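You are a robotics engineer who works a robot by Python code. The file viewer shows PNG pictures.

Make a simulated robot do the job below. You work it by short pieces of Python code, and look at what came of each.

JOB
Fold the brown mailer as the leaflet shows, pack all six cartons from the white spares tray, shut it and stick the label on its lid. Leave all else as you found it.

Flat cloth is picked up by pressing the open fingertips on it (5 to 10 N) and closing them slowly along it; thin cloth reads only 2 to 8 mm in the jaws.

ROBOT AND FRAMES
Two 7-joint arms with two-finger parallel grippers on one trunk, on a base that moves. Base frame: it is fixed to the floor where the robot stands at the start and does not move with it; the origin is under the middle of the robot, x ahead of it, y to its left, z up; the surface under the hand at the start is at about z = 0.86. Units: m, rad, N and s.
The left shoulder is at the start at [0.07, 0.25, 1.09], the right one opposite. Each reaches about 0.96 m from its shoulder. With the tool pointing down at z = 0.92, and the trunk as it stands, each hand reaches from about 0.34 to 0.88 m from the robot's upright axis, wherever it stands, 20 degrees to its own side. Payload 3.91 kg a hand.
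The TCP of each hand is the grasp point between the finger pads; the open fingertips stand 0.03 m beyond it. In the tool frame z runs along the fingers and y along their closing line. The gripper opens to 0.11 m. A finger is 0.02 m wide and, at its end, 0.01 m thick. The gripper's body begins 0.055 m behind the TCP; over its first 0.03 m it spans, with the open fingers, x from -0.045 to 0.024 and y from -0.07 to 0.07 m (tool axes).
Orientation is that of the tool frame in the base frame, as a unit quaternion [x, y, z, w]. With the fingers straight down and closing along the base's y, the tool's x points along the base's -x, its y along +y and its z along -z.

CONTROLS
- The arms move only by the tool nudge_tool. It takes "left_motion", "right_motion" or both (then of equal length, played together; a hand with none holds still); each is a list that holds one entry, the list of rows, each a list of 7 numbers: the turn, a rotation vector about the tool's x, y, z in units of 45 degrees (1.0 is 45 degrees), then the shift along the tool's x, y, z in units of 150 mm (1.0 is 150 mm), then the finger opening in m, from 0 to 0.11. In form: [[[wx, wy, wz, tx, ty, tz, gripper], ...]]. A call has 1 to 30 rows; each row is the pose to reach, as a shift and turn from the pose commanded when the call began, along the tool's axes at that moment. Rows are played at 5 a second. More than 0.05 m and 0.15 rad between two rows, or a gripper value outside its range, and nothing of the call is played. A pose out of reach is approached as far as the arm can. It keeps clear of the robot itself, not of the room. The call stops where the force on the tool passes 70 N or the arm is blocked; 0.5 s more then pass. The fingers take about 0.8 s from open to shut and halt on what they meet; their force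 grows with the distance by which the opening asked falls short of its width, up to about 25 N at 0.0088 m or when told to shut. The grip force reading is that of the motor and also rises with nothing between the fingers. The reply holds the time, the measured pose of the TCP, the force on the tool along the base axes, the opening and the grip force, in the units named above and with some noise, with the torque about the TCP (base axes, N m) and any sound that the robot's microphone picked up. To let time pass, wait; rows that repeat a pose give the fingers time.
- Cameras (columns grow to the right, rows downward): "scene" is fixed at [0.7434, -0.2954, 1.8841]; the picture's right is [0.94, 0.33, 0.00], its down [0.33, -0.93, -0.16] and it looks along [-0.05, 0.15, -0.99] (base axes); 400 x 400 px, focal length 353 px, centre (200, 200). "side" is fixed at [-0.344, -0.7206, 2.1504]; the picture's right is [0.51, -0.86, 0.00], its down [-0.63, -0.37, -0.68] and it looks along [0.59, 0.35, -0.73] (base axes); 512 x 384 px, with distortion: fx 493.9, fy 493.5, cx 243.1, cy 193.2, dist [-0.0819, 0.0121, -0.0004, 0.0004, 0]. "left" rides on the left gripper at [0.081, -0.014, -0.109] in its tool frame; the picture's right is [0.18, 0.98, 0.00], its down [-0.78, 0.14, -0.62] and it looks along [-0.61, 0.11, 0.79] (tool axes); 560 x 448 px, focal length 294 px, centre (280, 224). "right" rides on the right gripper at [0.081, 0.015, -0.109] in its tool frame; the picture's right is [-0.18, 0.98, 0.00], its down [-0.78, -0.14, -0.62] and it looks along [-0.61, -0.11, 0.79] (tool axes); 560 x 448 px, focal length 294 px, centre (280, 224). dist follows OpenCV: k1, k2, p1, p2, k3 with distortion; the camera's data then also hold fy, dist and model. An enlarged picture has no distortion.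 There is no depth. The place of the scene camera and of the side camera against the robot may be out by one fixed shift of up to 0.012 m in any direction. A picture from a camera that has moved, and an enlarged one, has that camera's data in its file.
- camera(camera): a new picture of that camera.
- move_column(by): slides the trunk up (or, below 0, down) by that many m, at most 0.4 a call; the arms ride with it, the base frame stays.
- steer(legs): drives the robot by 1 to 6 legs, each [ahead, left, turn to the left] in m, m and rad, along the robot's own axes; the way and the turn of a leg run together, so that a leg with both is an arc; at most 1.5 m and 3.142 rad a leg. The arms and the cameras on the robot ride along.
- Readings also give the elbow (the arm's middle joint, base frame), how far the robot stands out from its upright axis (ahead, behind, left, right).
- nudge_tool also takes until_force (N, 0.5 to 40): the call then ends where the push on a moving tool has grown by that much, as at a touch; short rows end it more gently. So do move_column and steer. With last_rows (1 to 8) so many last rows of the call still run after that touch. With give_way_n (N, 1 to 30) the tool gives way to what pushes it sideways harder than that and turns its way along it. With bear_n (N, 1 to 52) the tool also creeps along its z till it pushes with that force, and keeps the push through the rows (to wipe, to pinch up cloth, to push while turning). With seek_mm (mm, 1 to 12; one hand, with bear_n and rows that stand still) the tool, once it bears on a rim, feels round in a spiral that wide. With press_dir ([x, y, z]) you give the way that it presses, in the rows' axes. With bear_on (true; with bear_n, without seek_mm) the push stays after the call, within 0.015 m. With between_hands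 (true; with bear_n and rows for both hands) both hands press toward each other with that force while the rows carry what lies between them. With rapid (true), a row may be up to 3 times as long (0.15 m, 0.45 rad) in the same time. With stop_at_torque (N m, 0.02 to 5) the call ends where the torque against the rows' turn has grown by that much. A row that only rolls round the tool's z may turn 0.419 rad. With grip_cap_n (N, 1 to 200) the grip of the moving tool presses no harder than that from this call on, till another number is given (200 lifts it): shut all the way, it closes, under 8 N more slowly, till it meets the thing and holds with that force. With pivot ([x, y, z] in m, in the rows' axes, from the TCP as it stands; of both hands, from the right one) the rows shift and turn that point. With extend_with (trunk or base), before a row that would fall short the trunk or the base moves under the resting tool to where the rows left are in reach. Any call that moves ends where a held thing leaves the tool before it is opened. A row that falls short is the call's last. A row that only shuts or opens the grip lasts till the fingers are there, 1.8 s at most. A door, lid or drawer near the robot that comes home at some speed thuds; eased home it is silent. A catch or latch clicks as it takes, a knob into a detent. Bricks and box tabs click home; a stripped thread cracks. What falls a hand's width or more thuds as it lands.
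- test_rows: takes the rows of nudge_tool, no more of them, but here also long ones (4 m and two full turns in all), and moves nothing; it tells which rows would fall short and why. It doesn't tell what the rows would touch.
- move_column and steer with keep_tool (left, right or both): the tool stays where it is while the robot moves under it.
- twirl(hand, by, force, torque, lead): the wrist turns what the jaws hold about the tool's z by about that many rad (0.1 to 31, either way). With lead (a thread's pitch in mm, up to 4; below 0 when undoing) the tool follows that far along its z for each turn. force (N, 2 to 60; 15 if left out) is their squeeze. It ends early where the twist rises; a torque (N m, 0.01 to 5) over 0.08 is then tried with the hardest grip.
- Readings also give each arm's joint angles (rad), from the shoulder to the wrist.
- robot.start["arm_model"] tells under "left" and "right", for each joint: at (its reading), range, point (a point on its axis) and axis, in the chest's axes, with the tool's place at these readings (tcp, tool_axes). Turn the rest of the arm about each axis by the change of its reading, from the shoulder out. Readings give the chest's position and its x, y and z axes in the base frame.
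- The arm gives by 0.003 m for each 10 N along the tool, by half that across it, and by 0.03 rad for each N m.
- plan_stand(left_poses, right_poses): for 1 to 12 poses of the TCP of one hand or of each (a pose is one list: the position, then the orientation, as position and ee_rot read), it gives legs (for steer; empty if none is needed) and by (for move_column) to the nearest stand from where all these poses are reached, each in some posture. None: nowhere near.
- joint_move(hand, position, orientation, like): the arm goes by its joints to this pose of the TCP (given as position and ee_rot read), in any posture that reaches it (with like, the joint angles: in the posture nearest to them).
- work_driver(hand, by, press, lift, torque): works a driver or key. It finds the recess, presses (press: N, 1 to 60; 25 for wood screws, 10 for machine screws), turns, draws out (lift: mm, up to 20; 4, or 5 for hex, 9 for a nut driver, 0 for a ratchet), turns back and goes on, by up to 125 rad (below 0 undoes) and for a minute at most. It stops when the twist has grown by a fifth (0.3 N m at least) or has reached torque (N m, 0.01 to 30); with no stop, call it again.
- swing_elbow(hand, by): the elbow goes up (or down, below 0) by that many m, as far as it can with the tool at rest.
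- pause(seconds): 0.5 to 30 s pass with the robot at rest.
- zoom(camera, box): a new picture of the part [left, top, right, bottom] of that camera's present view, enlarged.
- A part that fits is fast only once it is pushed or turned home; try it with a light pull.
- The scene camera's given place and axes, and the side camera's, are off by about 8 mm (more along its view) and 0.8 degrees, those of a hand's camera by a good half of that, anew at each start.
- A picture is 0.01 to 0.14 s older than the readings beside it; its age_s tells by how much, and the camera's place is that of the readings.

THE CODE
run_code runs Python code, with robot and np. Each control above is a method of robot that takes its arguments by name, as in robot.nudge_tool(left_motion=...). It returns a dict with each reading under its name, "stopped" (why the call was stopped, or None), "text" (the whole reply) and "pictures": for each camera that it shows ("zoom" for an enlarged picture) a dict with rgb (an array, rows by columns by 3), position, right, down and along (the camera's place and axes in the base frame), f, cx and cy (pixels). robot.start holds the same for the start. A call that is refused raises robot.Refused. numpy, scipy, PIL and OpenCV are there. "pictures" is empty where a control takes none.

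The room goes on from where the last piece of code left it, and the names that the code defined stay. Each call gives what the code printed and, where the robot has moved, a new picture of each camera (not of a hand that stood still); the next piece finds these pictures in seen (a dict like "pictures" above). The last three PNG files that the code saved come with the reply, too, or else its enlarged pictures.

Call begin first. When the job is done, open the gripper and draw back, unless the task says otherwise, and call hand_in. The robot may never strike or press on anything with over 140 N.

Request:
begin()

```text
The code runs in /workdir/runs/start0.
time: 0.0
left_position: [0.5108, 0.277, 1.0103]
left_ee_rot: [0.0, 1.0, 0.0, -0.001]
left_wrist_force: [-0.5, 0.2, 0.0]
left_torque: [0.0, 0.01, -0.01]
left_width: 0.1099
left_grasp_force: 0.1
left_joint angles: [1.346, 0.913, -0.967, 1.998, 1.618, -2.011, 1.054]
left_elbow: [0.3231, 0.5558, 1.0438]
right_position: [0.5637, -0.1255, 1.0787]
right_ee_rot: [0.0, 1.0, 0.0, 0.0]
right_wrist_force: [-0.8, -0.7, -0.1]
right_torque: [0.04, 0.03, -0.01]
right_width: 0.1103
right_grasp_force: 0.1
right_joint angles: [1.611, 0.52, -1.138, 1.709, -1.47, 2.011, -1.923]
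right_elbow: [0.4244, -0.4335, 1.1138]
trunk travel left (down, up): [-0.525, 0.415]
robot x, y, heading: [0.0005, 0.0018, -0.0]
stands out: [0.615, 0.29, 0.641, 0.514]
chest position: [0.0046, 0.0007, 1.09]
chest axes: [[1.0, 0.0, -0.004], [0.0, 1.0, -0.0006], [0.004, 0.0006, 1.0]]
at 0 s; pictures: scene, right, left, side
```

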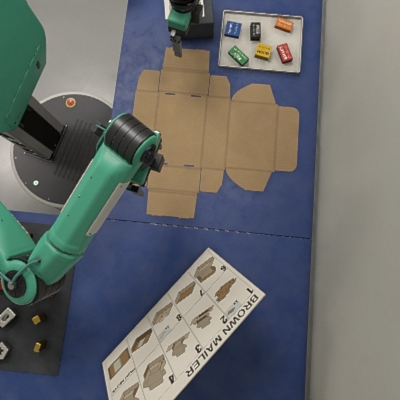

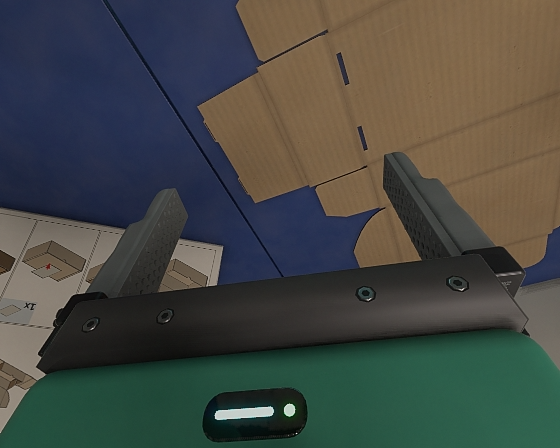

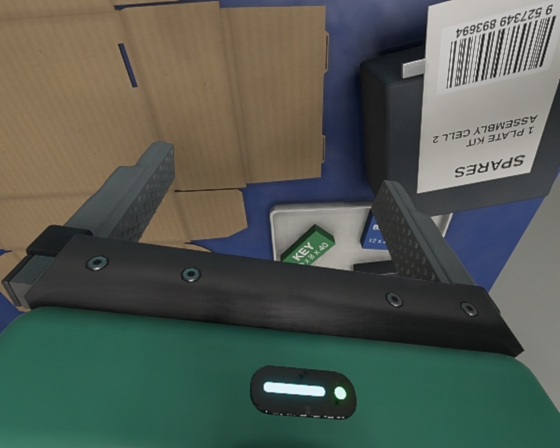

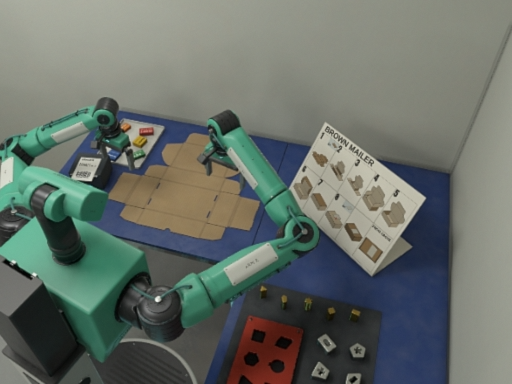

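```python
from PIL import Image
import cv2
def sv(p,name):
    Image.fromarray(p['rgb']).save(name)
r=robot.zoom(camera='side',box=[285,115,435,280])
print(r['text']); sv(r['pictures']['zoom'],'a.png')
r=robot.zoom(camera='scene',box=[95,240,275,400])
sv(r['pictures']['zoom'],'b.png')
r=robot.zoom(camera='scene',box=[120,0,320,230])
sv(r['pictures']['zoom'],'c.png')
print(robot.start.keys())
print(robot.start['arm_model'])
```

```text
2.29 times; it has an f, cx and cy of its own
dict_keys(['stopped', 'text', 'time', 'left_position', 'left_ee_rot', 'left_wrist_force', 'left_torque', 'left_width', 'left_grasp_force', 'left_joint angles', 'left_elbow', 'right_position', 'right_ee_rot', 'right_wrist_force', 'right_torque', 'right_width', 'right_grasp_force', 'right_joint angles', 'right_elbow', 'trunk travel left (down, up)', 'robot x, y, heading', 'stands out', 'chest position', 'chest axes', 'pictures', 'arm_model'])
{'left': {'at': [1.34513, 0.91351, -0.96744, 1.99893, 1.6174, -2.01079, 1.05331], 'range': [[-1.15192, 2.96706], [-0.40143, 2.56563], [-2.56563, 2.56563], [0.03491, 2.51327], [-2.86234, 2.86234], [-2.00713, 2.00713], [-3.00197, 3.00197]], 'point': [[0.0656, 0.1737, 0.0007], [0.0656, 0.2493, 0.0007], [0.1371, 0.3444, -0.0153], [0.3192, 0.556, -0.0446], [0.389, 0.4731, 0.0071], [0.5009, 0.2752, 0.1149], [0.5013, 0.2752, 0.0599]], 'axis': [[0.0, -1.0, -0.0006], [0.2198, -0.0006, 0.9755], [-0.596, -0.7918, 0.1338], [0.2572, -0.3461, -0.9022], [-0.4446, 0.7866, -0.4285], [-0.869, -0.4947, -0.0064], [-0.007, -0.0008, 1.0]], 'slides': [False, False, False, False, False, False, False], 'tcp': [0.5022, 0.2753, -0.0751], 'tool_axes': [[-1.0, 0.0, -0.007], [0.0, 1.0, 0.0008], [0.007, 0.0008, -1.0]]}, 'right': {'at': [1.61024, 0.51993, -1.13848, 1.7092, -1.46974, 2.01149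, -1.92283], 'range': [[-1.15192, 2.96706], [-0.40143, 2.56563], [-2.56563, 2.56563], [0.03491, 2.51327], [-2.86234, 2.86234], [-2.00713, 2.00713], [-3.00197, 3.00197]], 'point': [[0.0656, -0.1751, 0.0005], [0.0656, -0.2507, 0.0004], [0.1697, -0.3103, 0.0049], [0.4211, -0.4337, 0.0242], [0.476, -0.3408, 0.077], [0.5537, -0.1273, 0.1849], [0.5541, -0.1273, 0.1299]], 'axis': [[0.0, -1.0, -0.0006], [0.0434, 0.0006, -0.9991], [0.867, -0.4969, 0.0374], [-0.2474, -0.3641, 0.8979], [0.3088, 0.8488, 0.4292], [-0.9387, 0.3448, -0.0065], [0.0071, 0.0006, -1.0]], 'slides': [False, False, False, False, False, False, False], 'tcp': [0.555, -0.1272, -0.005], 'tool_axes': [[-1.0, 0.0, -0.0071], [0.0, 1.0, 0.0006], [0.0071, 0.0006, -1.0]]}}
at 0 s; pictures: a.png, b.png, c.png
```

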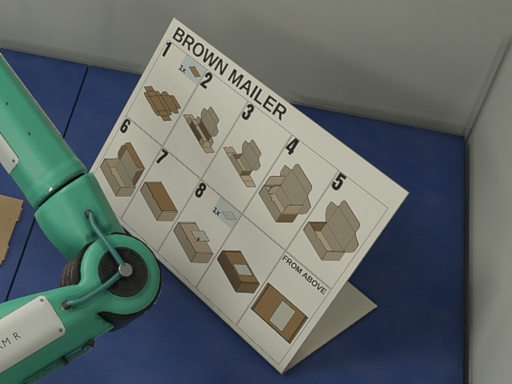

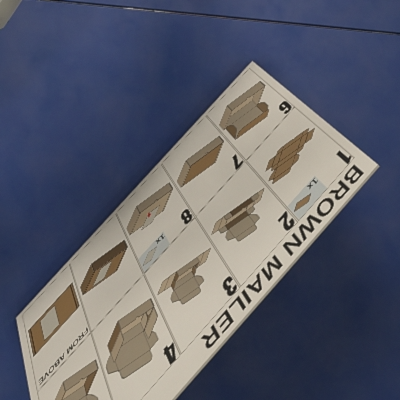

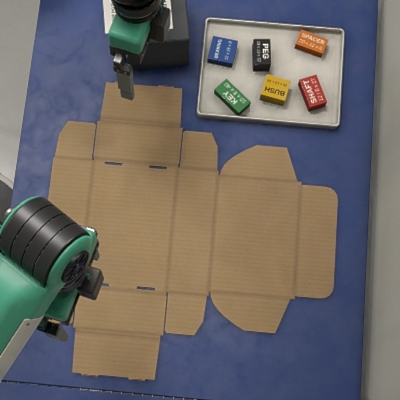

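```python
def zs(cam,box,name=None):
    r=robot.zoom(camera=cam,box=box)
    p=r['pictures']['zoom']
    if name: sv(p,name)
    return p
ims=[]
for b in [[305,130,365,190],[335,160,395,220],[360,185,420,245],[285,165,345,225]]:
    ims.append(zs('side',b)['rgb'])
print(ims[0].shape)
Image.fromarray(np.vstack([np.hstack(ims[:2]),np.hstack(ims[2:])])).save('a.png')
ims=[]
for b in [[310,190,370,250],[335,210,395,270]]:
    ims.append(zs('side',b)['rgb'])
Image.fromarray(np.hstack(ims)).save('b.png')
```

```text
(384, 512, 3)
at 0 s; pictures: a.png, b.png
```

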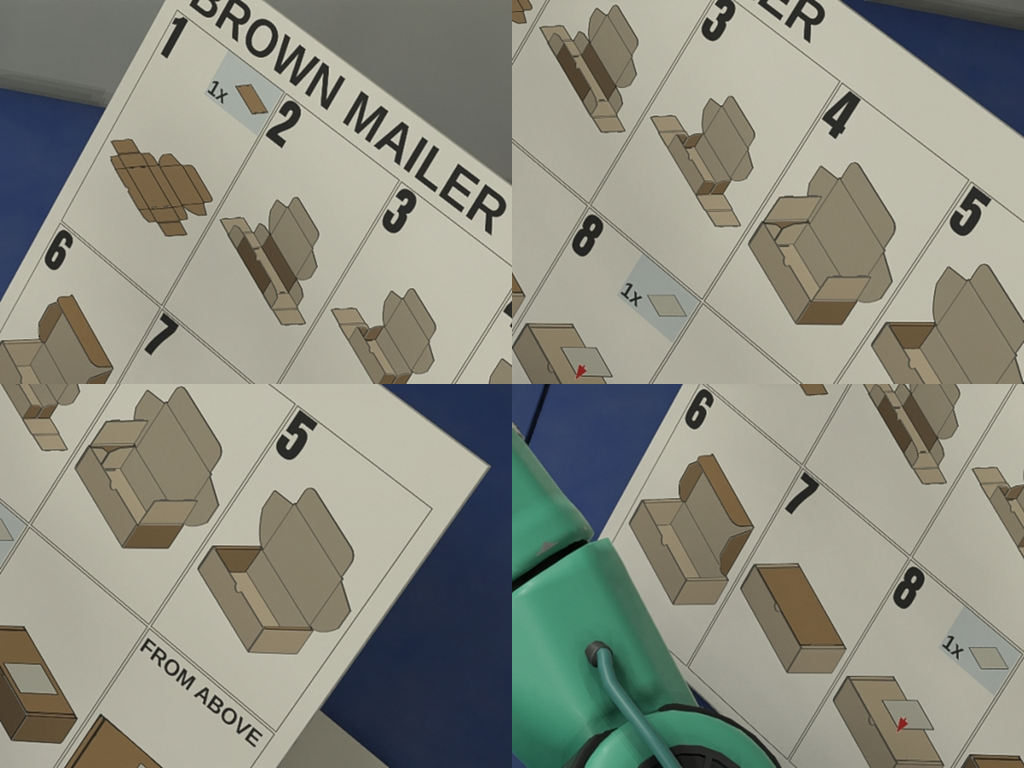

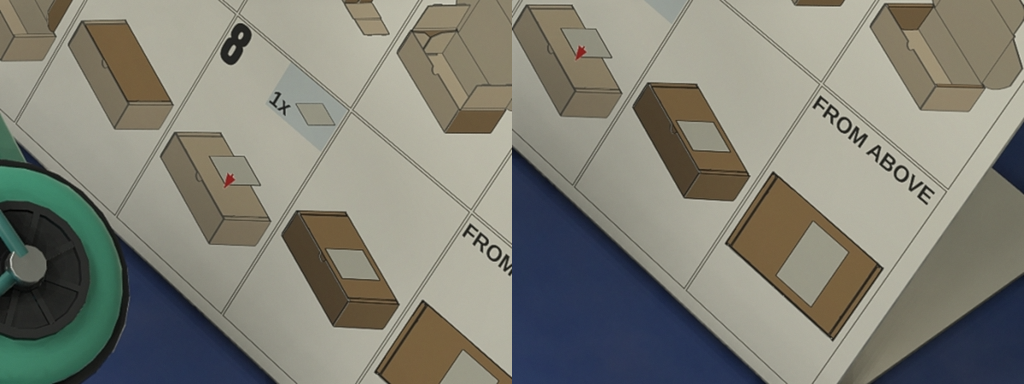

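```python
ims=[]
for c in [(335,168),(354,183),(373,198),(393,214),(302,189),(318,201)]:
    ims.append(zs('side',[c[0]-20,c[1]-15,c[0]+20,c[1]+15])['rgb'])
Image.fromarray(np.vstack([np.hstack(ims[:3]),np.hstack(ims[3:])])).save('a.png')
zs('side',[55,105,175,195],'b.png')
zs('scene',[140,0,310,90],'c.png')
```

```text
at 0 s; pictures: a.png, b.png, c.png
```

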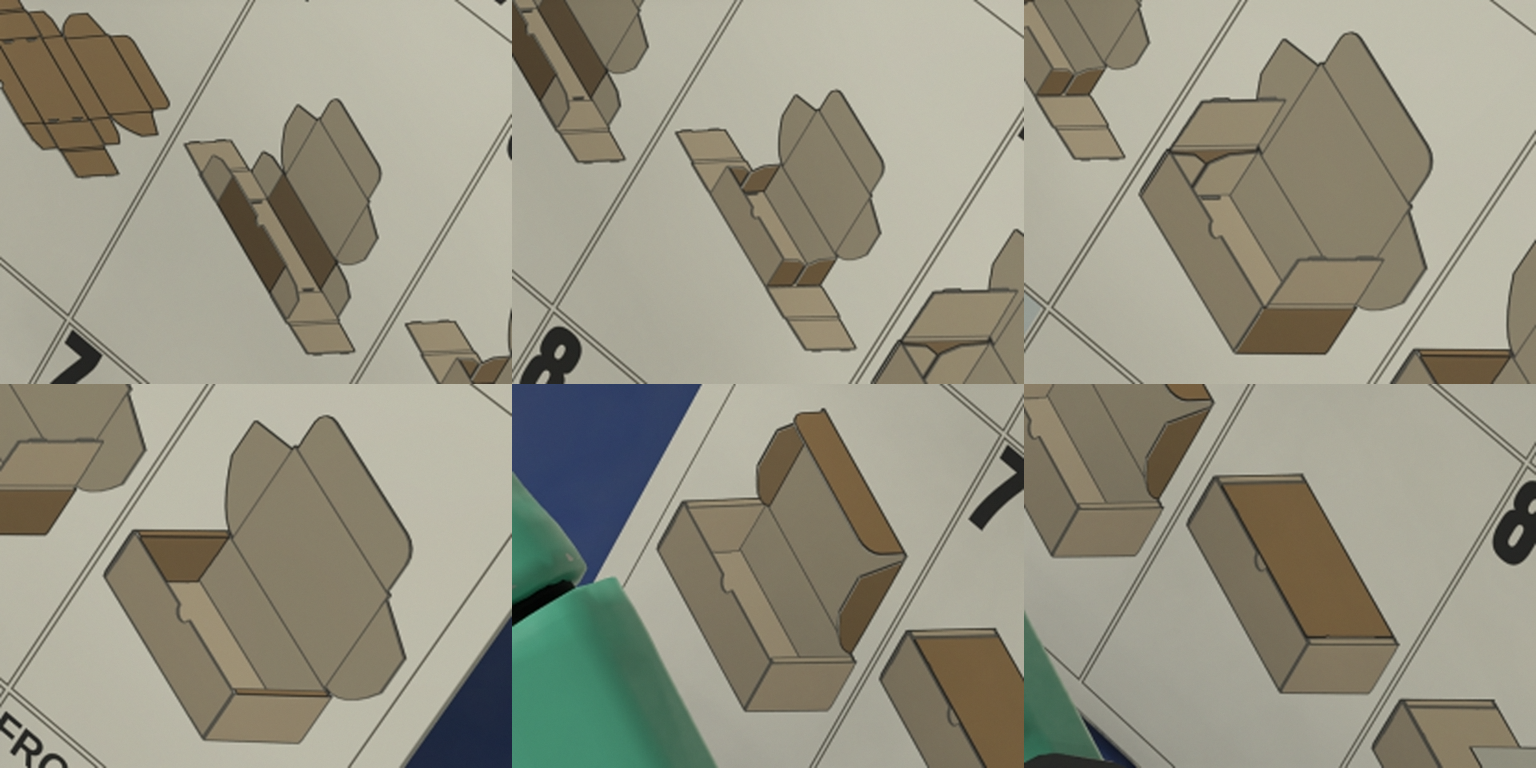

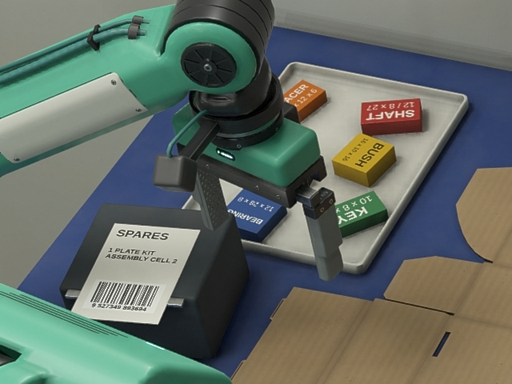

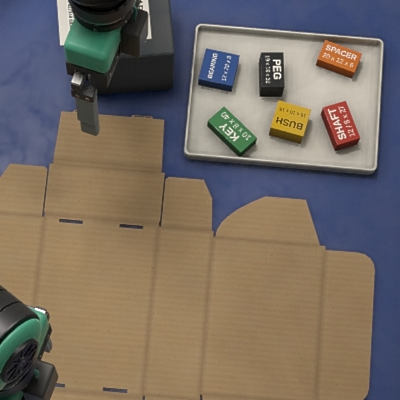

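```python
import numpy as np
from scipy.spatial.transform import Rotation as Rot, Slerp
np.set_printoptions(precision=4,suppress=True,linewidth=160)
S=dict(robot.start)
CMD={}
def meas(h):
    return np.array(S[h+'_position']),Rot.from_quat(S[h+'_ee_rot'])
for h in ('left','right'):
    p,R=meas(h); CMD[h]=[p,R,0.11]
def upd(r):
    for k,v in r.items():
        if k not in('pictures',): S[k]=v
def resync(h):
    p,R=meas(h); CMD[h][0]=p; CMD[h][1]=R
def show(hs=('left','right')):
    for h in hs:
        p,R=meas(h)
        M=R.as_matrix()
        print(h,'p',p,'z',M[:,2].round(3),'y',M[:,1].round(3),'F',S[h+'_wrist_force'],'w',S[h+'_width'],'g',S[h+'_grasp_force'],'err',((p-CMD[h][0])*1000).round(1),'aerr',round(np.degrees((R*CMD[h][1].inv()).magnitude()),1))
def mkR(z,y):
    z=np.array(z,float); z/=np.linalg.norm(z)
    y=np.array(y,float); y=y-z*(y@z); y/=np.linalg.norm(y)
    return Rot.from_matrix(np.c_[np.cross(y,z),y,z])
def torow(h,p,R,w):
    p0,R0,_=CMD[h]
    return list(map(float,np.r_[(R0.inv()*R).as_rotvec()/(np.pi/4),R0.inv().apply(np.array(p)-p0)/0.15,w]))
def interp(a,b,n):
    sl=Slerp([0,1],Rot.concatenate([a[1],b[1]]))
    return [(a[0]+(b[0]-a[0])*t,sl(t),b[2]) for t in np.arange(1,n+1)/n]
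def nsteps(a,b,ds,da):
    return max(1,int(np.ceil(max(np.linalg.norm(b[0]-a[0])/ds,(b[1]*a[1].inv()).magnitude()/da)-1e-6)))
def fill(h,t,prev=None):
    prev=prev or CMD[h]
    t=list(t)+[None]*(3-len(t))
    return (np.array(t[0],float) if t[0] is not None else prev[0], t[1] if t[1] is not None else prev[1], t[2] if t[2] is not None else prev[2])
LAST={}
def play(L=None,Rr=None,quiet=False,**kw):
    """L, Rr: lists of absolute (p,R,w)"""
    n=len(L if L is not None else Rr)
    r=None
    for i in range(0,n,30):
        a={}
        if L is not None: a['left_motion']=[[torow('left',*x) for x in L[i:i+30]]]
        if Rr is not None: a['right_motion']=[[torow('right',*x) for x in Rr[i:i+30]]]
        r=robot.nudge_tool(**a,**kw); upd(r); LAST['r']=r
        for h,X in(('left',L),('right',Rr)):
            if X is not None:
                e=X[i:i+30][-1]; CMD[h]=[np.array(e[0]),e[1],e[2]]
                if r['stopped'] or any(k in kw for k in('bear_n','give_way_n')): resync(h)
        extra=[l for l in r['text'].split('\n') if not any(l.startswith(k) for k in ('time:','left_','right_','trunk travel','robot x','stands out','chest '))]
        if extra and not quiet: print('  >>',' | '.join(extra))
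        if r['stopped']:
            if not quiet: print('STOPPED',r['stopped'])
            break
    return r
def path(h,wps,ds=0.04,da=0.13):
    out=[]; prev=tuple(CMD[h])
    for t in wps:
        b=fill(h,t,prev); out+=interp(prev,b,nsteps(prev,b,ds,da)); prev=b
    return out
def go(h,*wps,ds=0.04,da=0.13,hold=0,**kw):
    P=path(h,wps,ds,da); P+= [P[-1]]*hold
    r=play(L=P,**kw) if h=='left' else play(Rr=P,**kw)
    return r
def go2(lw,rw,ds=0.04,da=0.13,hold=0,**kw):
    L=[];Rr=[];pl=tuple(CMD['left']);pr=tuple(CMD['right'])
    for a,b in zip(lw,rw):
        a=fill('left',a,pl); b=fill('right',b,pr)
        n=max(nsteps(pl,a,ds,da),nsteps(pr,b,ds,da))
        L+=interp(pl,a,n); Rr+=interp(pr,b,n); pl=a; pr=b
    L+=[L[-1]]*hold; Rr+=[Rr[-1]]*hold
    return play(L,Rr,**kw)
def test(h,*wps):
    out=[];prev=tuple(CMD[h])
    for t in wps:
        b=fill(h,t,prev); out.append(b); prev=b
    r=robot.test_rows(**{h+'_motion':[[torow(h,*x) for x in out]]})
    print(r['text']); return r
def cam(c,name=None):
    r=robot.camera(camera=c); p=r['pictures'][c]
    if name: sv(p,name)
    return p
def ray(P,u,v):
    x=(u-P['cx'])/P['f']; y=(v-P['cy'])/P.get('fy',P['f'])
    if 'dist' in P and P['dist'] is not None:
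        q=cv2.undistortPoints(np.array([[[x,y]]],float),np.eye(3),np.array(P['dist'],float))[0,0]; x,y=q
    d=np.array(P['along'])+x*np.array(P['right'])+y*np.array(P['down'])
    return np.array(P['position']),d/np.linalg.norm(d)
def bp(P,u,v,z=0.86):
    o,d=ray(P,u,v); return o+d*(z-o[2])/d[2]
def proj(P,X):
    X=np.atleast_2d(X)-np.array(P['position'])
    x=X@np.array(P['right']);y=X@np.array(P['down']);z=X@np.array(P['along'])
    x=x/z;y=y/z
    if 'dist' in P and P['dist'] is not None:
        k1,k2,p1,p2,k3=P['dist'];r2=x*x+y*y;f=1+k1*r2+k2*r2**2+k3*r2**3
        x,y=x*f+2*p1*x*y+p2*(r2+2*x*x),y*f+p1*(r2+2*y*y)+2*p2*x*y
    return np.c_[P['cx']+P['f']*x,P['cy']+P.get('fy',P['f'])*y]
def tri(obs):
    A=np.zeros((3,3));b=np.zeros(3)
    for P,u,v in obs:
        o,d=ray(P,u,v);M=np.eye(3)-np.outer(d,d);A+=M;b+=M@o
    return np.linalg.solve(A,b)
DOWN=mkR([0,0,-1],[0,1,0])
print({k:v for k,v in robot.start['pictures']['left'].items() if k!='rgb'})
print({k:v for k,v in robot.start['pictures']['scene'].items() if k!='rgb'})
r=go2([([0.50,0.30,1.20],DOWN)],[([0.47,-0.30,1.20],DOWN)])
print(r['text'])
```

```text
{'position': array([0.4288, 0.2603, 1.1193]), 'right': array([-0.1791,  0.9838, -0.0003]), 'down': array([0.776 , 0.1415, 0.6147]), 'along': array([ 0.6048,  0.1099, -0.7887]), 'f': 294.2, 'cx': 280.0, 'cy': 224.0, 'age_s': 0.03}
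{'position': array([ 0.7434, -0.2954,  1.8841]), 'right': array([0.9436, 0.3312, 0.    ]), 'down': array([ 0.3267, -0.9307, -0.1643]), 'along': array([-0.0544,  0.155 , -0.9864]), 'f': 353.2, 'cx': 200.0, 'cy': 200.0, 'age_s': 0.098}
  >> left joints allow a turn about the tool's z of: [3.84, -2.094] | right joints allow a turn about the tool's z of: [5.411, -0.873]
time: 2.5
left_position: [0.4966, 0.3001, 1.2002]
left_ee_rot: [0.0, 1.0, 0.0, -0.001]
left_wrist_force: [0.1, 0.4, -0.2]
left_torque: [-0.01, 0.04, 0.01]
left_width: 0.1099
left_grasp_force: 0.0
left_joint angles: [2.114, 0.93, -1.47, 1.763, 2.028, -2.016, 0.955]
left_elbow: [0.2873, 0.5569, 1.225]
right_position: [0.4658, -0.3025, 1.1994]
right_ee_rot: [0.0, 1.0, 0.0, 0.0]
right_wrist_force: [0.7, 0.2, 0.1]
right_torque: [0.01, 0.01, 0.0]
right_width: 0.1103
right_grasp_force: 0.0
right_joint angles: [2.325, 0.974, -1.696, 1.845, -1.014, 1.927, -2.196]
right_elbow: [0.2466, -0.5689, 1.2546]
left joints allow a turn about the tool's z of: [3.84, -2.094]
right joints allow a turn about the tool's z of: [5.411, -0.873]
trunk travel left (down, up): [-0.525, 0.415]
robot x, y, heading: [0.0005, 0.0018, -0.0]
stands out: [0.553, 0.29, 0.635, 0.646]
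chest position: [0.003, 0.0, 1.0903]
chest axes: [[1.0, 0.0, -0.0032], [0.0, 1.0, 0.0], [0.0032, 0.0, 1.0]]
at 2 s; pictures: scene, right, left, side
```

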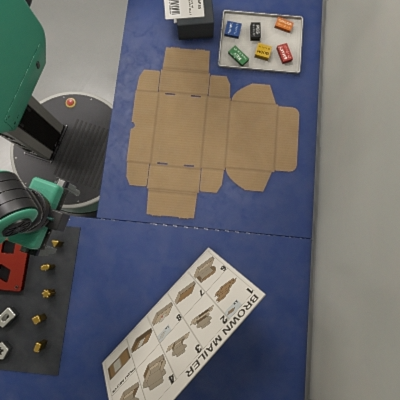

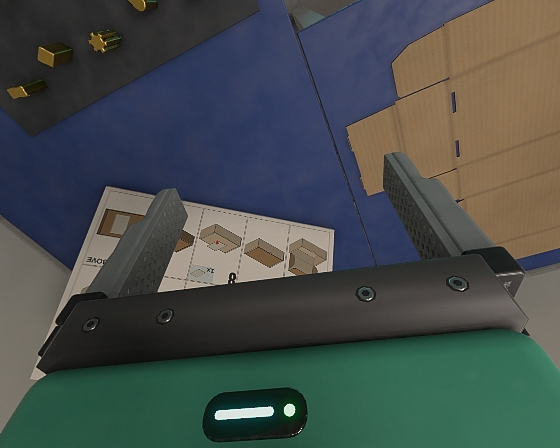

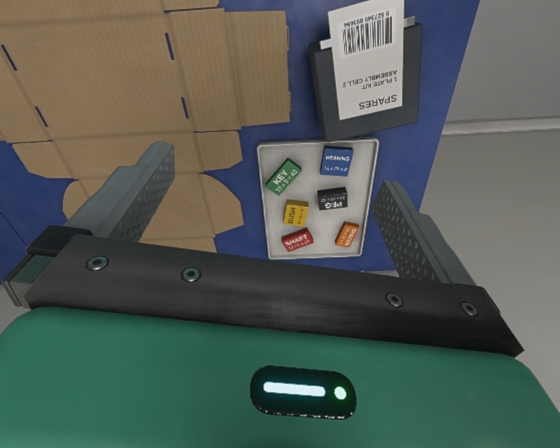

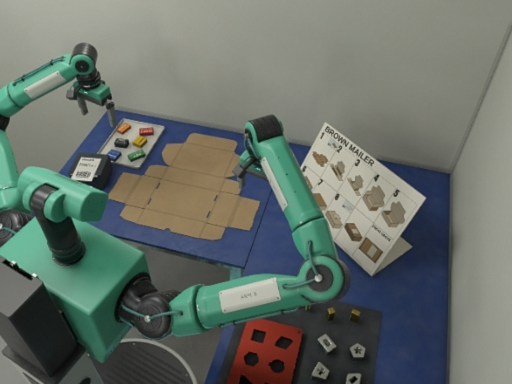

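```python
resync('left');resync('right')
def ortho(Ps,xr,yr,z=0.86,res=0.0005,grid=0.05):
    # image: up = +x, left = +y
    xs=np.arange(xr[1],xr[0],-res); ys=np.arange(yr[1],yr[0],-res)
    X,Y=np.meshgrid(xs,ys,indexing='ij')
    pts=np.c_[X.ravel(),Y.ravel(),np.full(X.size,z)]
    out=np.zeros(X.shape+(3,),np.uint8)
    for P in Ps:
        uv=proj(P,pts).astype(np.float32)
        u=uv[:,0].reshape(X.shape)-0.5;v=uv[:,1].reshape(X.shape)-0.5
        H,W=P['rgb'].shape[:2]
        m=(u>=0)&(u<=W-1)&(v>=0)&(v<=H-1)
        im=cv2.remap(np.ascontiguousarray(P['rgb']),u,v,cv2.INTER_LINEAR)
        out[m]=im[m]
    if grid:
        for x in np.arange(np.ceil(xr[0]/grid)*grid,xr[1],grid):
            i=int(round((xr[1]-x)/res)); cv2.line(out,(0,i),(12,i),(255,255,0),1); cv2.putText(out,'%.2f'%x,(14,i+4),0,0.4,(255,255,0),1)
        for y in np.arange(np.ceil(yr[0]/grid)*grid,yr[1],grid):
            j=int(round((yr[1]-y)/res)); cv2.line(out,(j,0),(j,12),(255,255,0),1); cv2.putText(out,'%.2f'%y,(j-15,24),0,0.4,(255,255,0),1)
    return out
def tiles(cam_,u0,v0,u1,v1,s=80):
    Ps=[]
    for u in range(u0,u1,s-4):
        for v in range(v0,v1,s-4):
            uu=min(u,400-s);vv=min(v,400-s)
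            Ps.append(zs(cam_,[uu,vv,uu+s,vv+s]))
    return Ps
T0=tiles('scene',110,0,320,230)
o=ortho(T0,(0.33,0.98),(-0.25,0.5),res=0.0006)
Image.fromarray(o).save('a.png'); print(o.shape)
print({k:v for k,v in T0[0].items() if k!='rgb'})
```

```text
(1084, 1250, 3)
{'position': array([ 0.7434, -0.2954,  1.8841]), 'right': array([0.9436, 0.3312, 0.    ]), 'down': array([ 0.3267, -0.9307, -0.1643]), 'along': array([-0.0544,  0.155 , -0.9864]), 'f': 1765.8, 'cx': 450.0, 'cy': 1000.0, 'age_s': 0.113}
at 2 s; pictures: a.png
```

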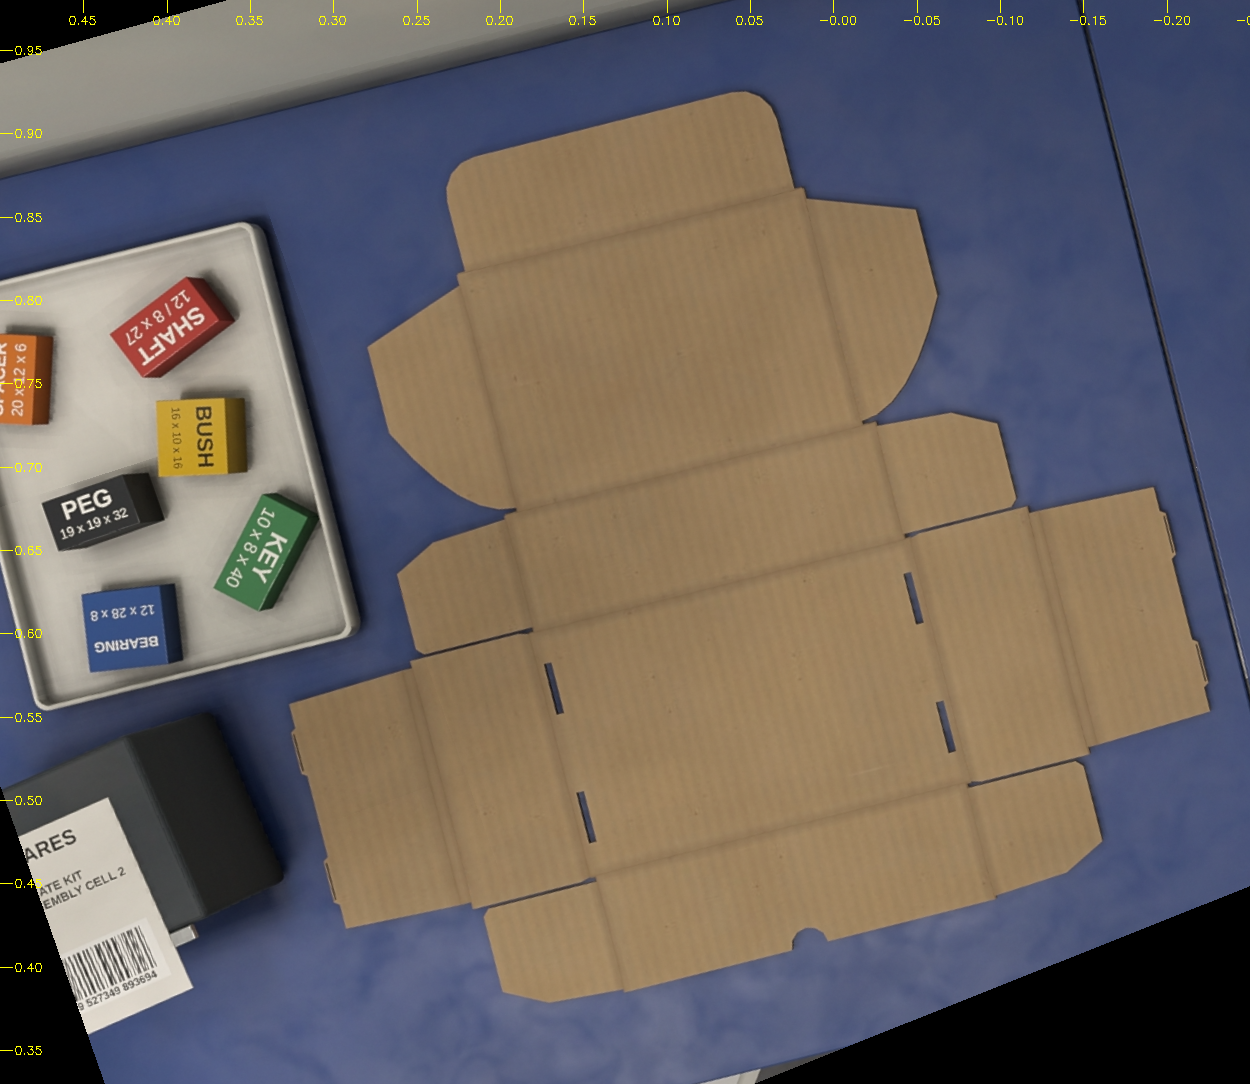

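```python
VIEWS=[]
def snap(h,tag=''):
    P=cam(h); p,R=meas(h)
    P['tcp']=p;P['R']=R;P['h']=h
    VIEWS.append(P); return P
def yawR(a,tilt=0,roll=0):
    # tool down, turned by a deg about base z; tilt>0: fingers point ahead(+x of the turned frame); roll>0: fingers point to +y
    return Rot.from_euler('z',a,degrees=True)*Rot.from_euler('x',roll,degrees=True)*Rot.from_euler('y',-tilt,degrees=True)*DOWN
print(yawR(0,20).apply([0,0,1]),yawR(0,0,20).apply([0,0,1]))
ims=[]
for p,R in [([0.55,-0.10,1.10],yawR(14)),([0.60,0.03,1.12],yawR(14,-15)),([0.62,0.0,1.05],yawR(70,-10)),([0.70,0.05,1.12],yawR(14,-10))]:
    go('right',(p,R),hold=2); show(['right']); ims.append(snap('right')['rgb'])
Image.fromarray(np.vstack([np.hstack(ims[:2]),np.hstack(ims[2:])])).save('a.png')
```

```text
[ 0.342   0.     -0.9397] [ 0.      0.342  -0.9397]
  >> right joints allow a turn about the tool's z of: [5.585, -0.873]
right p [ 0.5531 -0.0967  1.1032] z [ 0.    -0.004 -1.   ] y [-0.242  0.97  -0.004] F [0.0, 0.8, 0.1] w 0.1103 g 0.0 err [3.1 3.3 3.2] aerr 0.2
  >> right joints allow a turn about the tool's z of: [5.76, -0.698]
right p [0.6042 0.0291 1.1236] z [-0.25  -0.067 -0.966] y [-0.243  0.97  -0.004] F [0.3, -0.2, 0.3] w 0.1103 g 0.0 err [ 4.2 -0.9  3.6] aerr 0.2
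  >> right hand out of reach, approached as far as the arm can: row 7 (row 7: joint 6, 7 at its end (1 is at the shoulder); short by 0.009 m and 0.105 rad) | right joints allow a turn about the tool's z of: [6.109, 0.0]
right p [0.6163 0.0089 1.069 ] z [-0.109 -0.157 -0.982] y [-0.841  0.542  0.007] F [-0.1, 0.5, -0.2] w 0.1103 g 0.2 err [-3.7  8.9 19. ] aerr 12.8
  >> right joints allow a turn about the tool's z of: [5.585, -0.349]
right p [0.7106 0.0413 1.138 ] z [-0.191 -0.013 -0.981] y [-0.017  1.    -0.01 ] F [0.1, 0.1, 0.3] w 0.1103 g 0.1 err [10.6 -8.7 18. ] aerr 13.1
at 11 s; pictures: scene, right, side, a.png
```

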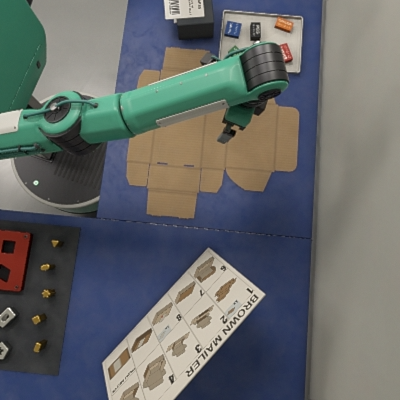

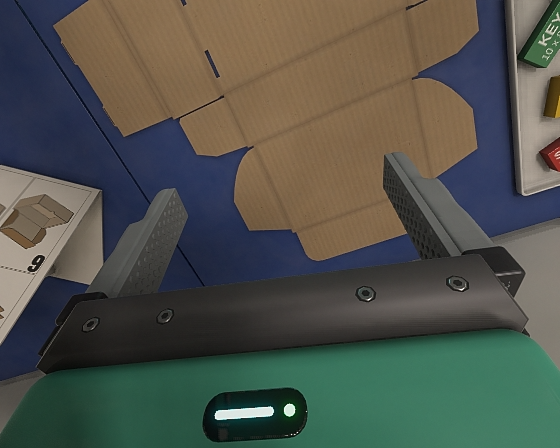

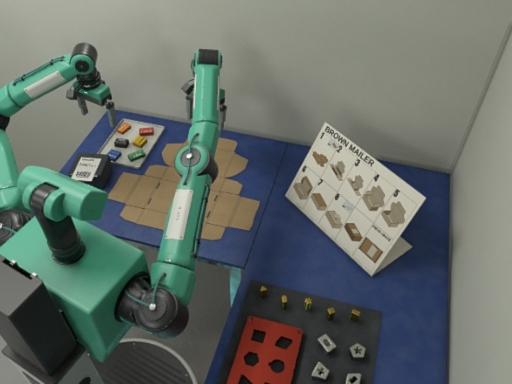

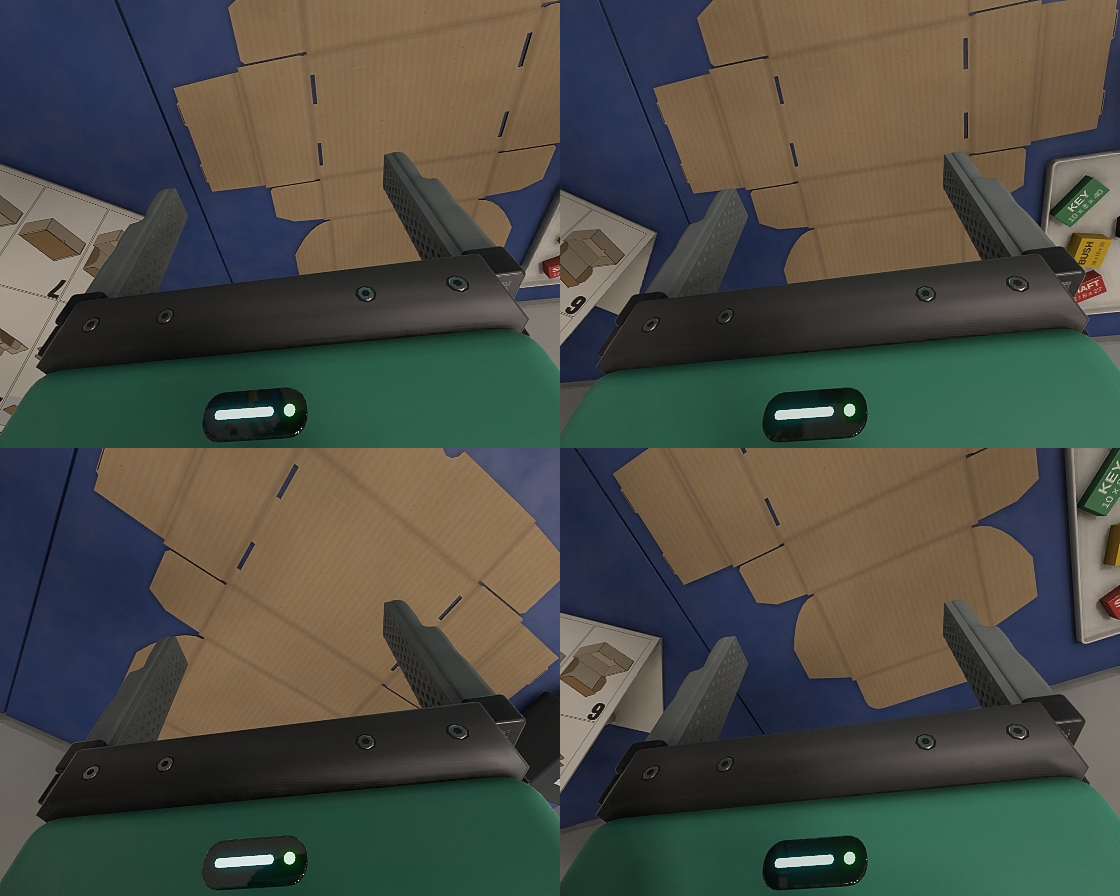

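```python
def settle(t=0.5):
    r=robot.pause(seconds=t); upd(r); return r
def col(by,**kw):
    r=robot.move_column(by=by,**kw); upd(r); settle(); resync('left'); resync('right'); return r
_play0=play
def play(L=None,Rr=None,quiet=False,**kw):
    n=len(L if L is not None else Rr)
    r=None
    for i in range(0,n,30):
        a={}
        if L is not None: a['left_motion']=[[torow('left',*x) for x in L[i:i+30]]]
        if Rr is not None: a['right_motion']=[[torow('right',*x) for x in Rr[i:i+30]]]
        r=robot.nudge_tool(**a,**kw); upd(r); LAST['r']=r
        short='out of reach' in r['text']
        for h,X in(('left',L),('right',Rr)):
            if X is not None:
                e=X[i:i+30][-1]; CMD[h]=[np.array(e[0]),e[1],e[2]]
                p,R=meas(h); F=np.linalg.norm(S[h+'_wrist_force'])
                if r['stopped'] or short or any(k in kw for k in('bear_n','give_way_n')): resync(h)
        extra=[l for l in r['text'].split('\n') if not any(l.startswith(k) for k in ('time:','left_','right_','trunk travel','robot x','stands out','chest ','left joints allow','right joints allow'))]
        if extra and not quiet: print('  >>',' | '.join(extra))
        if r['stopped'] or short:
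            if not quiet and r['stopped']: print('STOPPED',r['stopped'])
            break
    return r
def fix(h):
    """in free air: take the measured pose as truth and go again to the wanted pose"""
    t=tuple(CMD[h]); settle(); resync(h); return go(h,t,hold=1)
r=col(0.15); print(r['text'])
go('right',([0.575,0.05,1.0],yawR(14),0.0),hold=1); show(['right'])
fix('right'); show(['right']); print(S['right_joint angles'])
go('right',([0.575,0.05,0.92],),hold=1); show(['right'])
r=go('right',([0.575,0.05,0.875],),ds=0.002,until_force=4); show(['right'])
print(r['text'])
```

```text
time: 13.3
left_position: [0.4981, 0.3006, 1.3494]
left_ee_rot: [0.0, 1.0, -0.001, -0.001]
left_wrist_force: [-0.8, 0.2, 0.7]
left_torque: [-0.02, -0.01, -0.01]
left_width: 0.1099
left_grasp_force: 0.0
left_joint angles: [2.122, 0.93, -1.475, 1.765, 2.032, -2.014, 0.958]
left_elbow: [0.2902, 0.5582, 1.375]
right_position: [0.7114, 0.0414, 1.2882]
right_ee_rot: [-0.009, 0.995, -0.006, -0.097]
right_wrist_force: [0.6, 0.0, 0.0]
right_torque: [0.02, -0.03, 0.03]
right_width: 0.1103
right_grasp_force: 0.1
right_joint angles: [1.92, -0.276, -1.635, 0.232, -1.239, 2.026, -2.594]
right_elbow: [0.428, -0.1235, 1.366]
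trunk travel left (down, up): [-0.675, 0.265]
robot x, y, heading: [0.0005, 0.0018, -0.0]
stands out: [0.808, 0.29, 0.637, 0.321]
chest position: [0.006, 0.0023, 1.2393]
chest axes: [[1.0, 0.0, -0.0046], [0.0, 1.0, -0.0019], [0.0046, 0.0019, 1.0]]
right p [0.57   0.0521 0.9981] z [ 0.004  0.    -1.   ] y [-0.244  0.97  -0.   ] F [-0.7, 0.5, 0.8] w 0.0001 g 20.0 err [-5.   2.1 -1.9] aerr 0.3
right p [0.5754 0.0504 1.0009] z [ 0.002  0.    -1.   ] y [-0.244  0.97  -0.   ] F [0.3, -0.4, 0.6] w 0.0001 g 19.5 err [0.4 0.4 0.9] aerr 0.2
[1.635, 0.178, -1.778, 1.529, -1.503, 1.375, -2.049]
right p [0.5745 0.0489 0.9217] z [ 0.002  0.    -1.   ] y [-0.244  0.97  -0.   ] F [-0.7, 0.3, -0.1] w 0.0001 g 19.9 err [-0.5 -1.1  1.7] aerr 0.2
  >> stopped in row 17 (right hand): the force on the tool changed by as much as was asked; the commanded pose now lies on the row's line, as far along as the tool got
STOPPED stopped in row 17 (right hand): the force on the tool changed by as much as was asked; the commanded pose now lies on the row's line, as far along as the tool got
right p [0.578  0.0479 0.8918] z [ 0.002  0.    -1.   ] y [-0.244  0.97  -0.   ] F [-0.1, -0.8, 0.2] w 0.0001 g 19.6 err [0. 0. 0.] aerr 0.0
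time: 22.1
left_position: [0.4964, 0.3001, 1.3495]
left_ee_rot: [0.0, 1.0, -0.001, -0.001]
left_wrist_force: [-1.2, 0.1, 0.0]
left_torque: [-0.04, 0.02, -0.01]
left_width: 0.1099
left_grasp_force: 0.2
left_joint angles: [2.112, 0.937, -1.478, 1.778, 2.026, -2.004, 0.958]
left_elbow: [0.2877, 0.5626, 1.3802]
right_position: [0.578, 0.0479, 0.8918]
right_ee_rot: [-0.123, 0.992, 0.0, 0.001]
right_wrist_force: [-0.1, -0.8, 0.2]
right_torque: [-0.02, 0.02, -0.03]
right_width: 0.0001
right_grasp_force: 19.6
right_joint angles: [1.48, 0.145, -1.873, 1.442, -1.628, 1.244, -2.066]
right_elbow: [0.4659, -0.2878, 1.2056]
right joints allow a turn about the tool's z of: [5.061, -0.873]
trunk travel left (down, up): [-0.682, 0.258]
robot x, y, heading: [0.0005, 0.0018, -0.0]
stands out: [0.625, 0.29, 0.638, 0.363]
chest position: [0.0054, 0.0018, 1.2464]
chest axes: [[1.0, 0.0, -0.004], [0.0, 1.0, -0.0013], [0.004, 0.0013, 1.0]]
stopped in row 17 (right hand): the force on the tool changed by as much as was asked; the commanded pose now lies on the row's line, as far along as the tool got
at 22 s; pictures: scene, right, left, side
```

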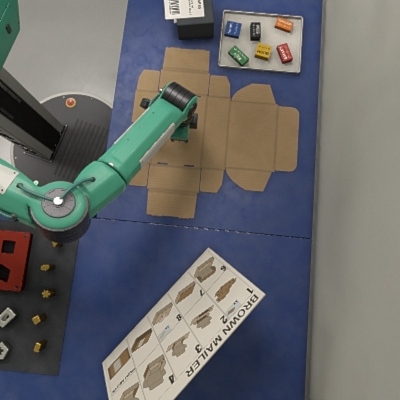

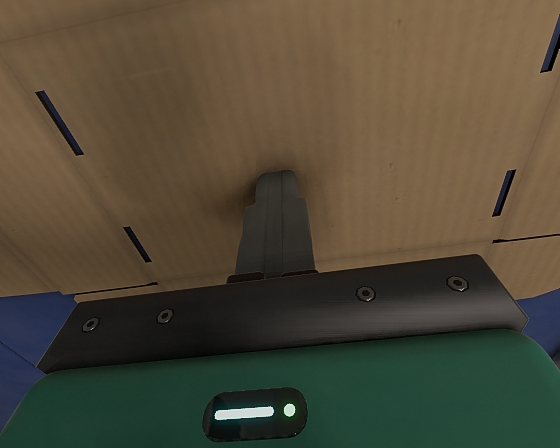

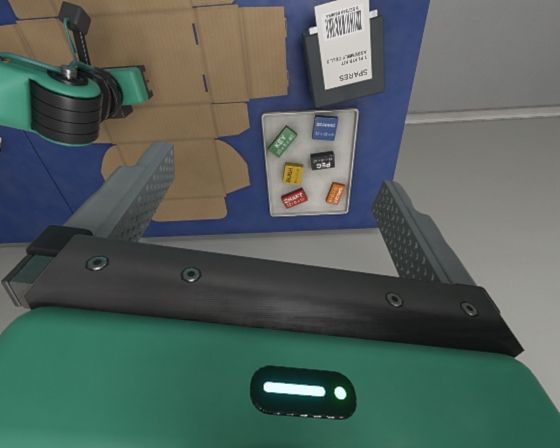

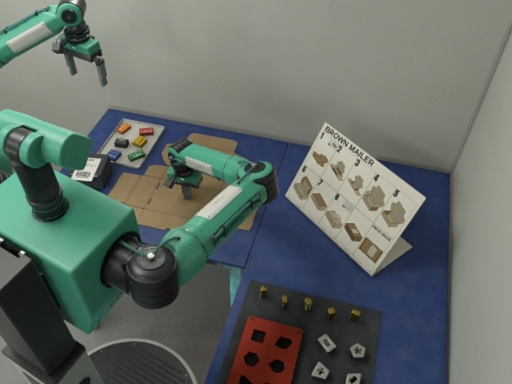

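```python
for i in range(4):
    p=CMD['right'][0]+[0,0,-0.001]
    go('right',(p,),hold=3); print(CMD['right'][0]); show(['right'])
Pt=snap('right')
go('right',([0.575,0.05,0.95],),hold=2); show(['right'])
settle(1); show(['right'])
```

```text
[0.578  0.0479 0.8908]
right p [0.5776 0.0479 0.8918] z [ 0.004  0.    -1.   ] y [-0.242  0.97  -0.   ] F [1.7, 0.0, 2.7] w 0.0001 g 19.9 err [-0.4  0.   1. ] aerr 0.2
[0.578  0.0479 0.8898]
right p [0.5776 0.0479 0.8918] z [ 0.004  0.    -1.   ] y [-0.242  0.97  -0.   ] F [1.6, -0.3, 2.1] w 0.0001 g 19.4 err [-0.4  0.   2. ] aerr 0.2
[0.578  0.0479 0.8888]
right p [0.5777 0.0464 0.8926] z [ 0.004  0.    -1.   ] y [-0.242  0.97  -0.   ] F [1.6, -1.2, 6.9] w 0.0001 g 19.6 err [-0.3 -1.5  3.8] aerr 0.2
[0.578  0.0479 0.8878]
right p [0.5777 0.0464 0.8926] z [ 0.004  0.    -1.   ] y [-0.242  0.97  -0.   ] F [1.5, -1.4, 6.9] w 0.0001 g 19.3 err [-0.3 -1.5  4.8] aerr 0.2
right p [0.5767 0.0487 0.9522] z [ 0.002  0.    -1.   ] y [-0.244  0.97  -0.   ] F [0.5, -0.1, 0.0] w 0.0001 g 19.4 err [ 1.7 -1.3  2.2] aerr 0.0
right p [0.5764 0.0487 0.9522] z [ 0.002  0.    -1.   ] y [-0.244  0.97  -0.   ] F [-0.2, 0.4, 0.0] w 0.0001 g 19.3 err [ 1.4 -1.3  2.2] aerr 0.0
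at 28 s; pictures: scene, right, side
```

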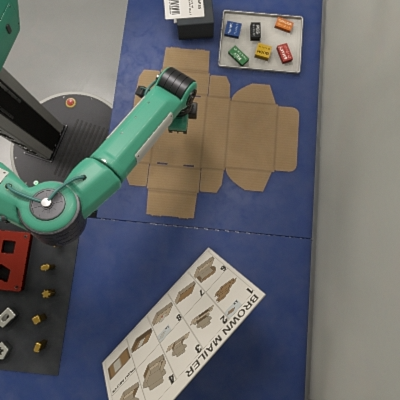

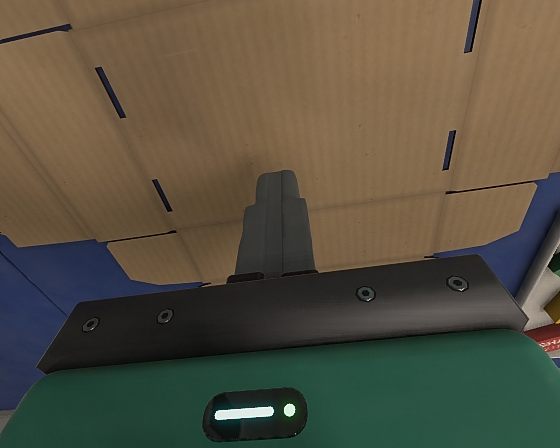

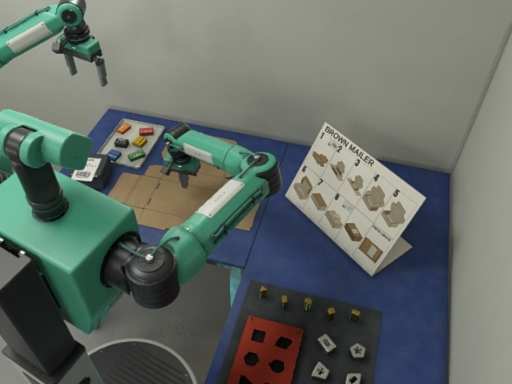

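```python
ims=[]
def sg(h,p,R,w=0.11):
    go(h,(p,R,w),hold=2); P=snap(h); ims.append(P['rgb']); show([h]); return P
sg('right',[0.55,0.05,1.08],yawR(14))
sg('right',[0.55,-0.02,1.03],yawR(50,0))
sg('right',[0.66,0.10,1.05],yawR(-30,0))
sg('right',[0.42,0.0,1.0],yawR(14,20))
go('right',([0.47,-0.28,1.15],yawR(0)))
sg('left',[0.55,0.15,1.12],yawR(14))
sg('left',[0.62,0.05,1.08],yawR(14,-10))
sg('left',[0.58,0.12,1.05],yawR(-40,0))
sg('left',[0.62,0.08,1.05],yawR(60,0))
sg('left',[0.42,0.08,1.0],yawR(14,20))
go('left',([0.47,0.30,1.2],yawR(0)))
Image.fromarray(np.vstack([np.hstack(ims[i:i+3]) for i in (0,3,6)])).save('a.png')
```

```text
right p [0.549  0.0483 1.0794] z [-0.004 -0.002 -1.   ] y [-0.244  0.97  -0.001] F [1.0, -0.1, -0.7] w 0.1094 g 0.1 err [-1.  -1.7 -0.6] aerr 0.3
right p [ 0.5511 -0.0232  1.0323] z [-0.004  0.    -1.   ] y [-0.762  0.648  0.003] F [-0.5, -0.3, 0.0] w 0.1094 g 0.1 err [ 1.1 -3.2  2.3] aerr 0.4
right p [0.6614 0.0992 1.0518] z [-0.007 -0.002 -1.   ] y [ 0.506  0.863 -0.005] F [0.4, 0.2, 1.0] w 0.1094 g 0.1 err [ 1.4 -0.8  1.8] aerr 0.6
right p [ 0.4173 -0.0004  1.0042] z [ 0.33   0.079 -0.941] y [-0.238  0.971 -0.001] F [0.2, -0.2, -0.1] w 0.1094 g 0.0 err [-2.7 -0.4  4.2] aerr 0.3
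left p [0.5503 0.1481 1.1209] z [ 0.  0. -1.] y [-0.244  0.97   0.   ] F [-0.3, 0.5, -0.2] w 0.1099 g 0.1 err [ 0.3 -1.9  0.9] aerr 0.1
left p [0.6211 0.051  1.0801] z [-0.169 -0.043 -0.985] y [-0.243  0.97  -0.001] F [0.3, 0.6, 0.3] w 0.1099 g 0.0 err [1.1 1.  0.1] aerr 0.1
left p [0.5824 0.1199 1.0513] z [ 0.001  0.004 -1.   ] y [0.645 0.765 0.004] F [1.1, 0.2, 0.0] w 0.1099 g 0.2 err [ 2.4 -0.1  1.3] aerr 0.3
left p [0.6214 0.0794 1.0505] z [-0.002  0.003 -1.   ] y [-0.867  0.498  0.003] F [0.1, 0.2, -0.1] w 0.1099 g 0.2 err [ 1.4 -0.6  0.5] aerr 0.3
left p [0.4226 0.0801 1.001 ] z [ 0.331  0.084 -0.94 ] y [-0.24   0.971  0.002] F [0.5, -0.4, 0.3] w 0.1099 g 0.0 err [2.6 0.1 1. ] aerr 0.2
at 53 s; pictures: scene, right, left, side, a.png
```

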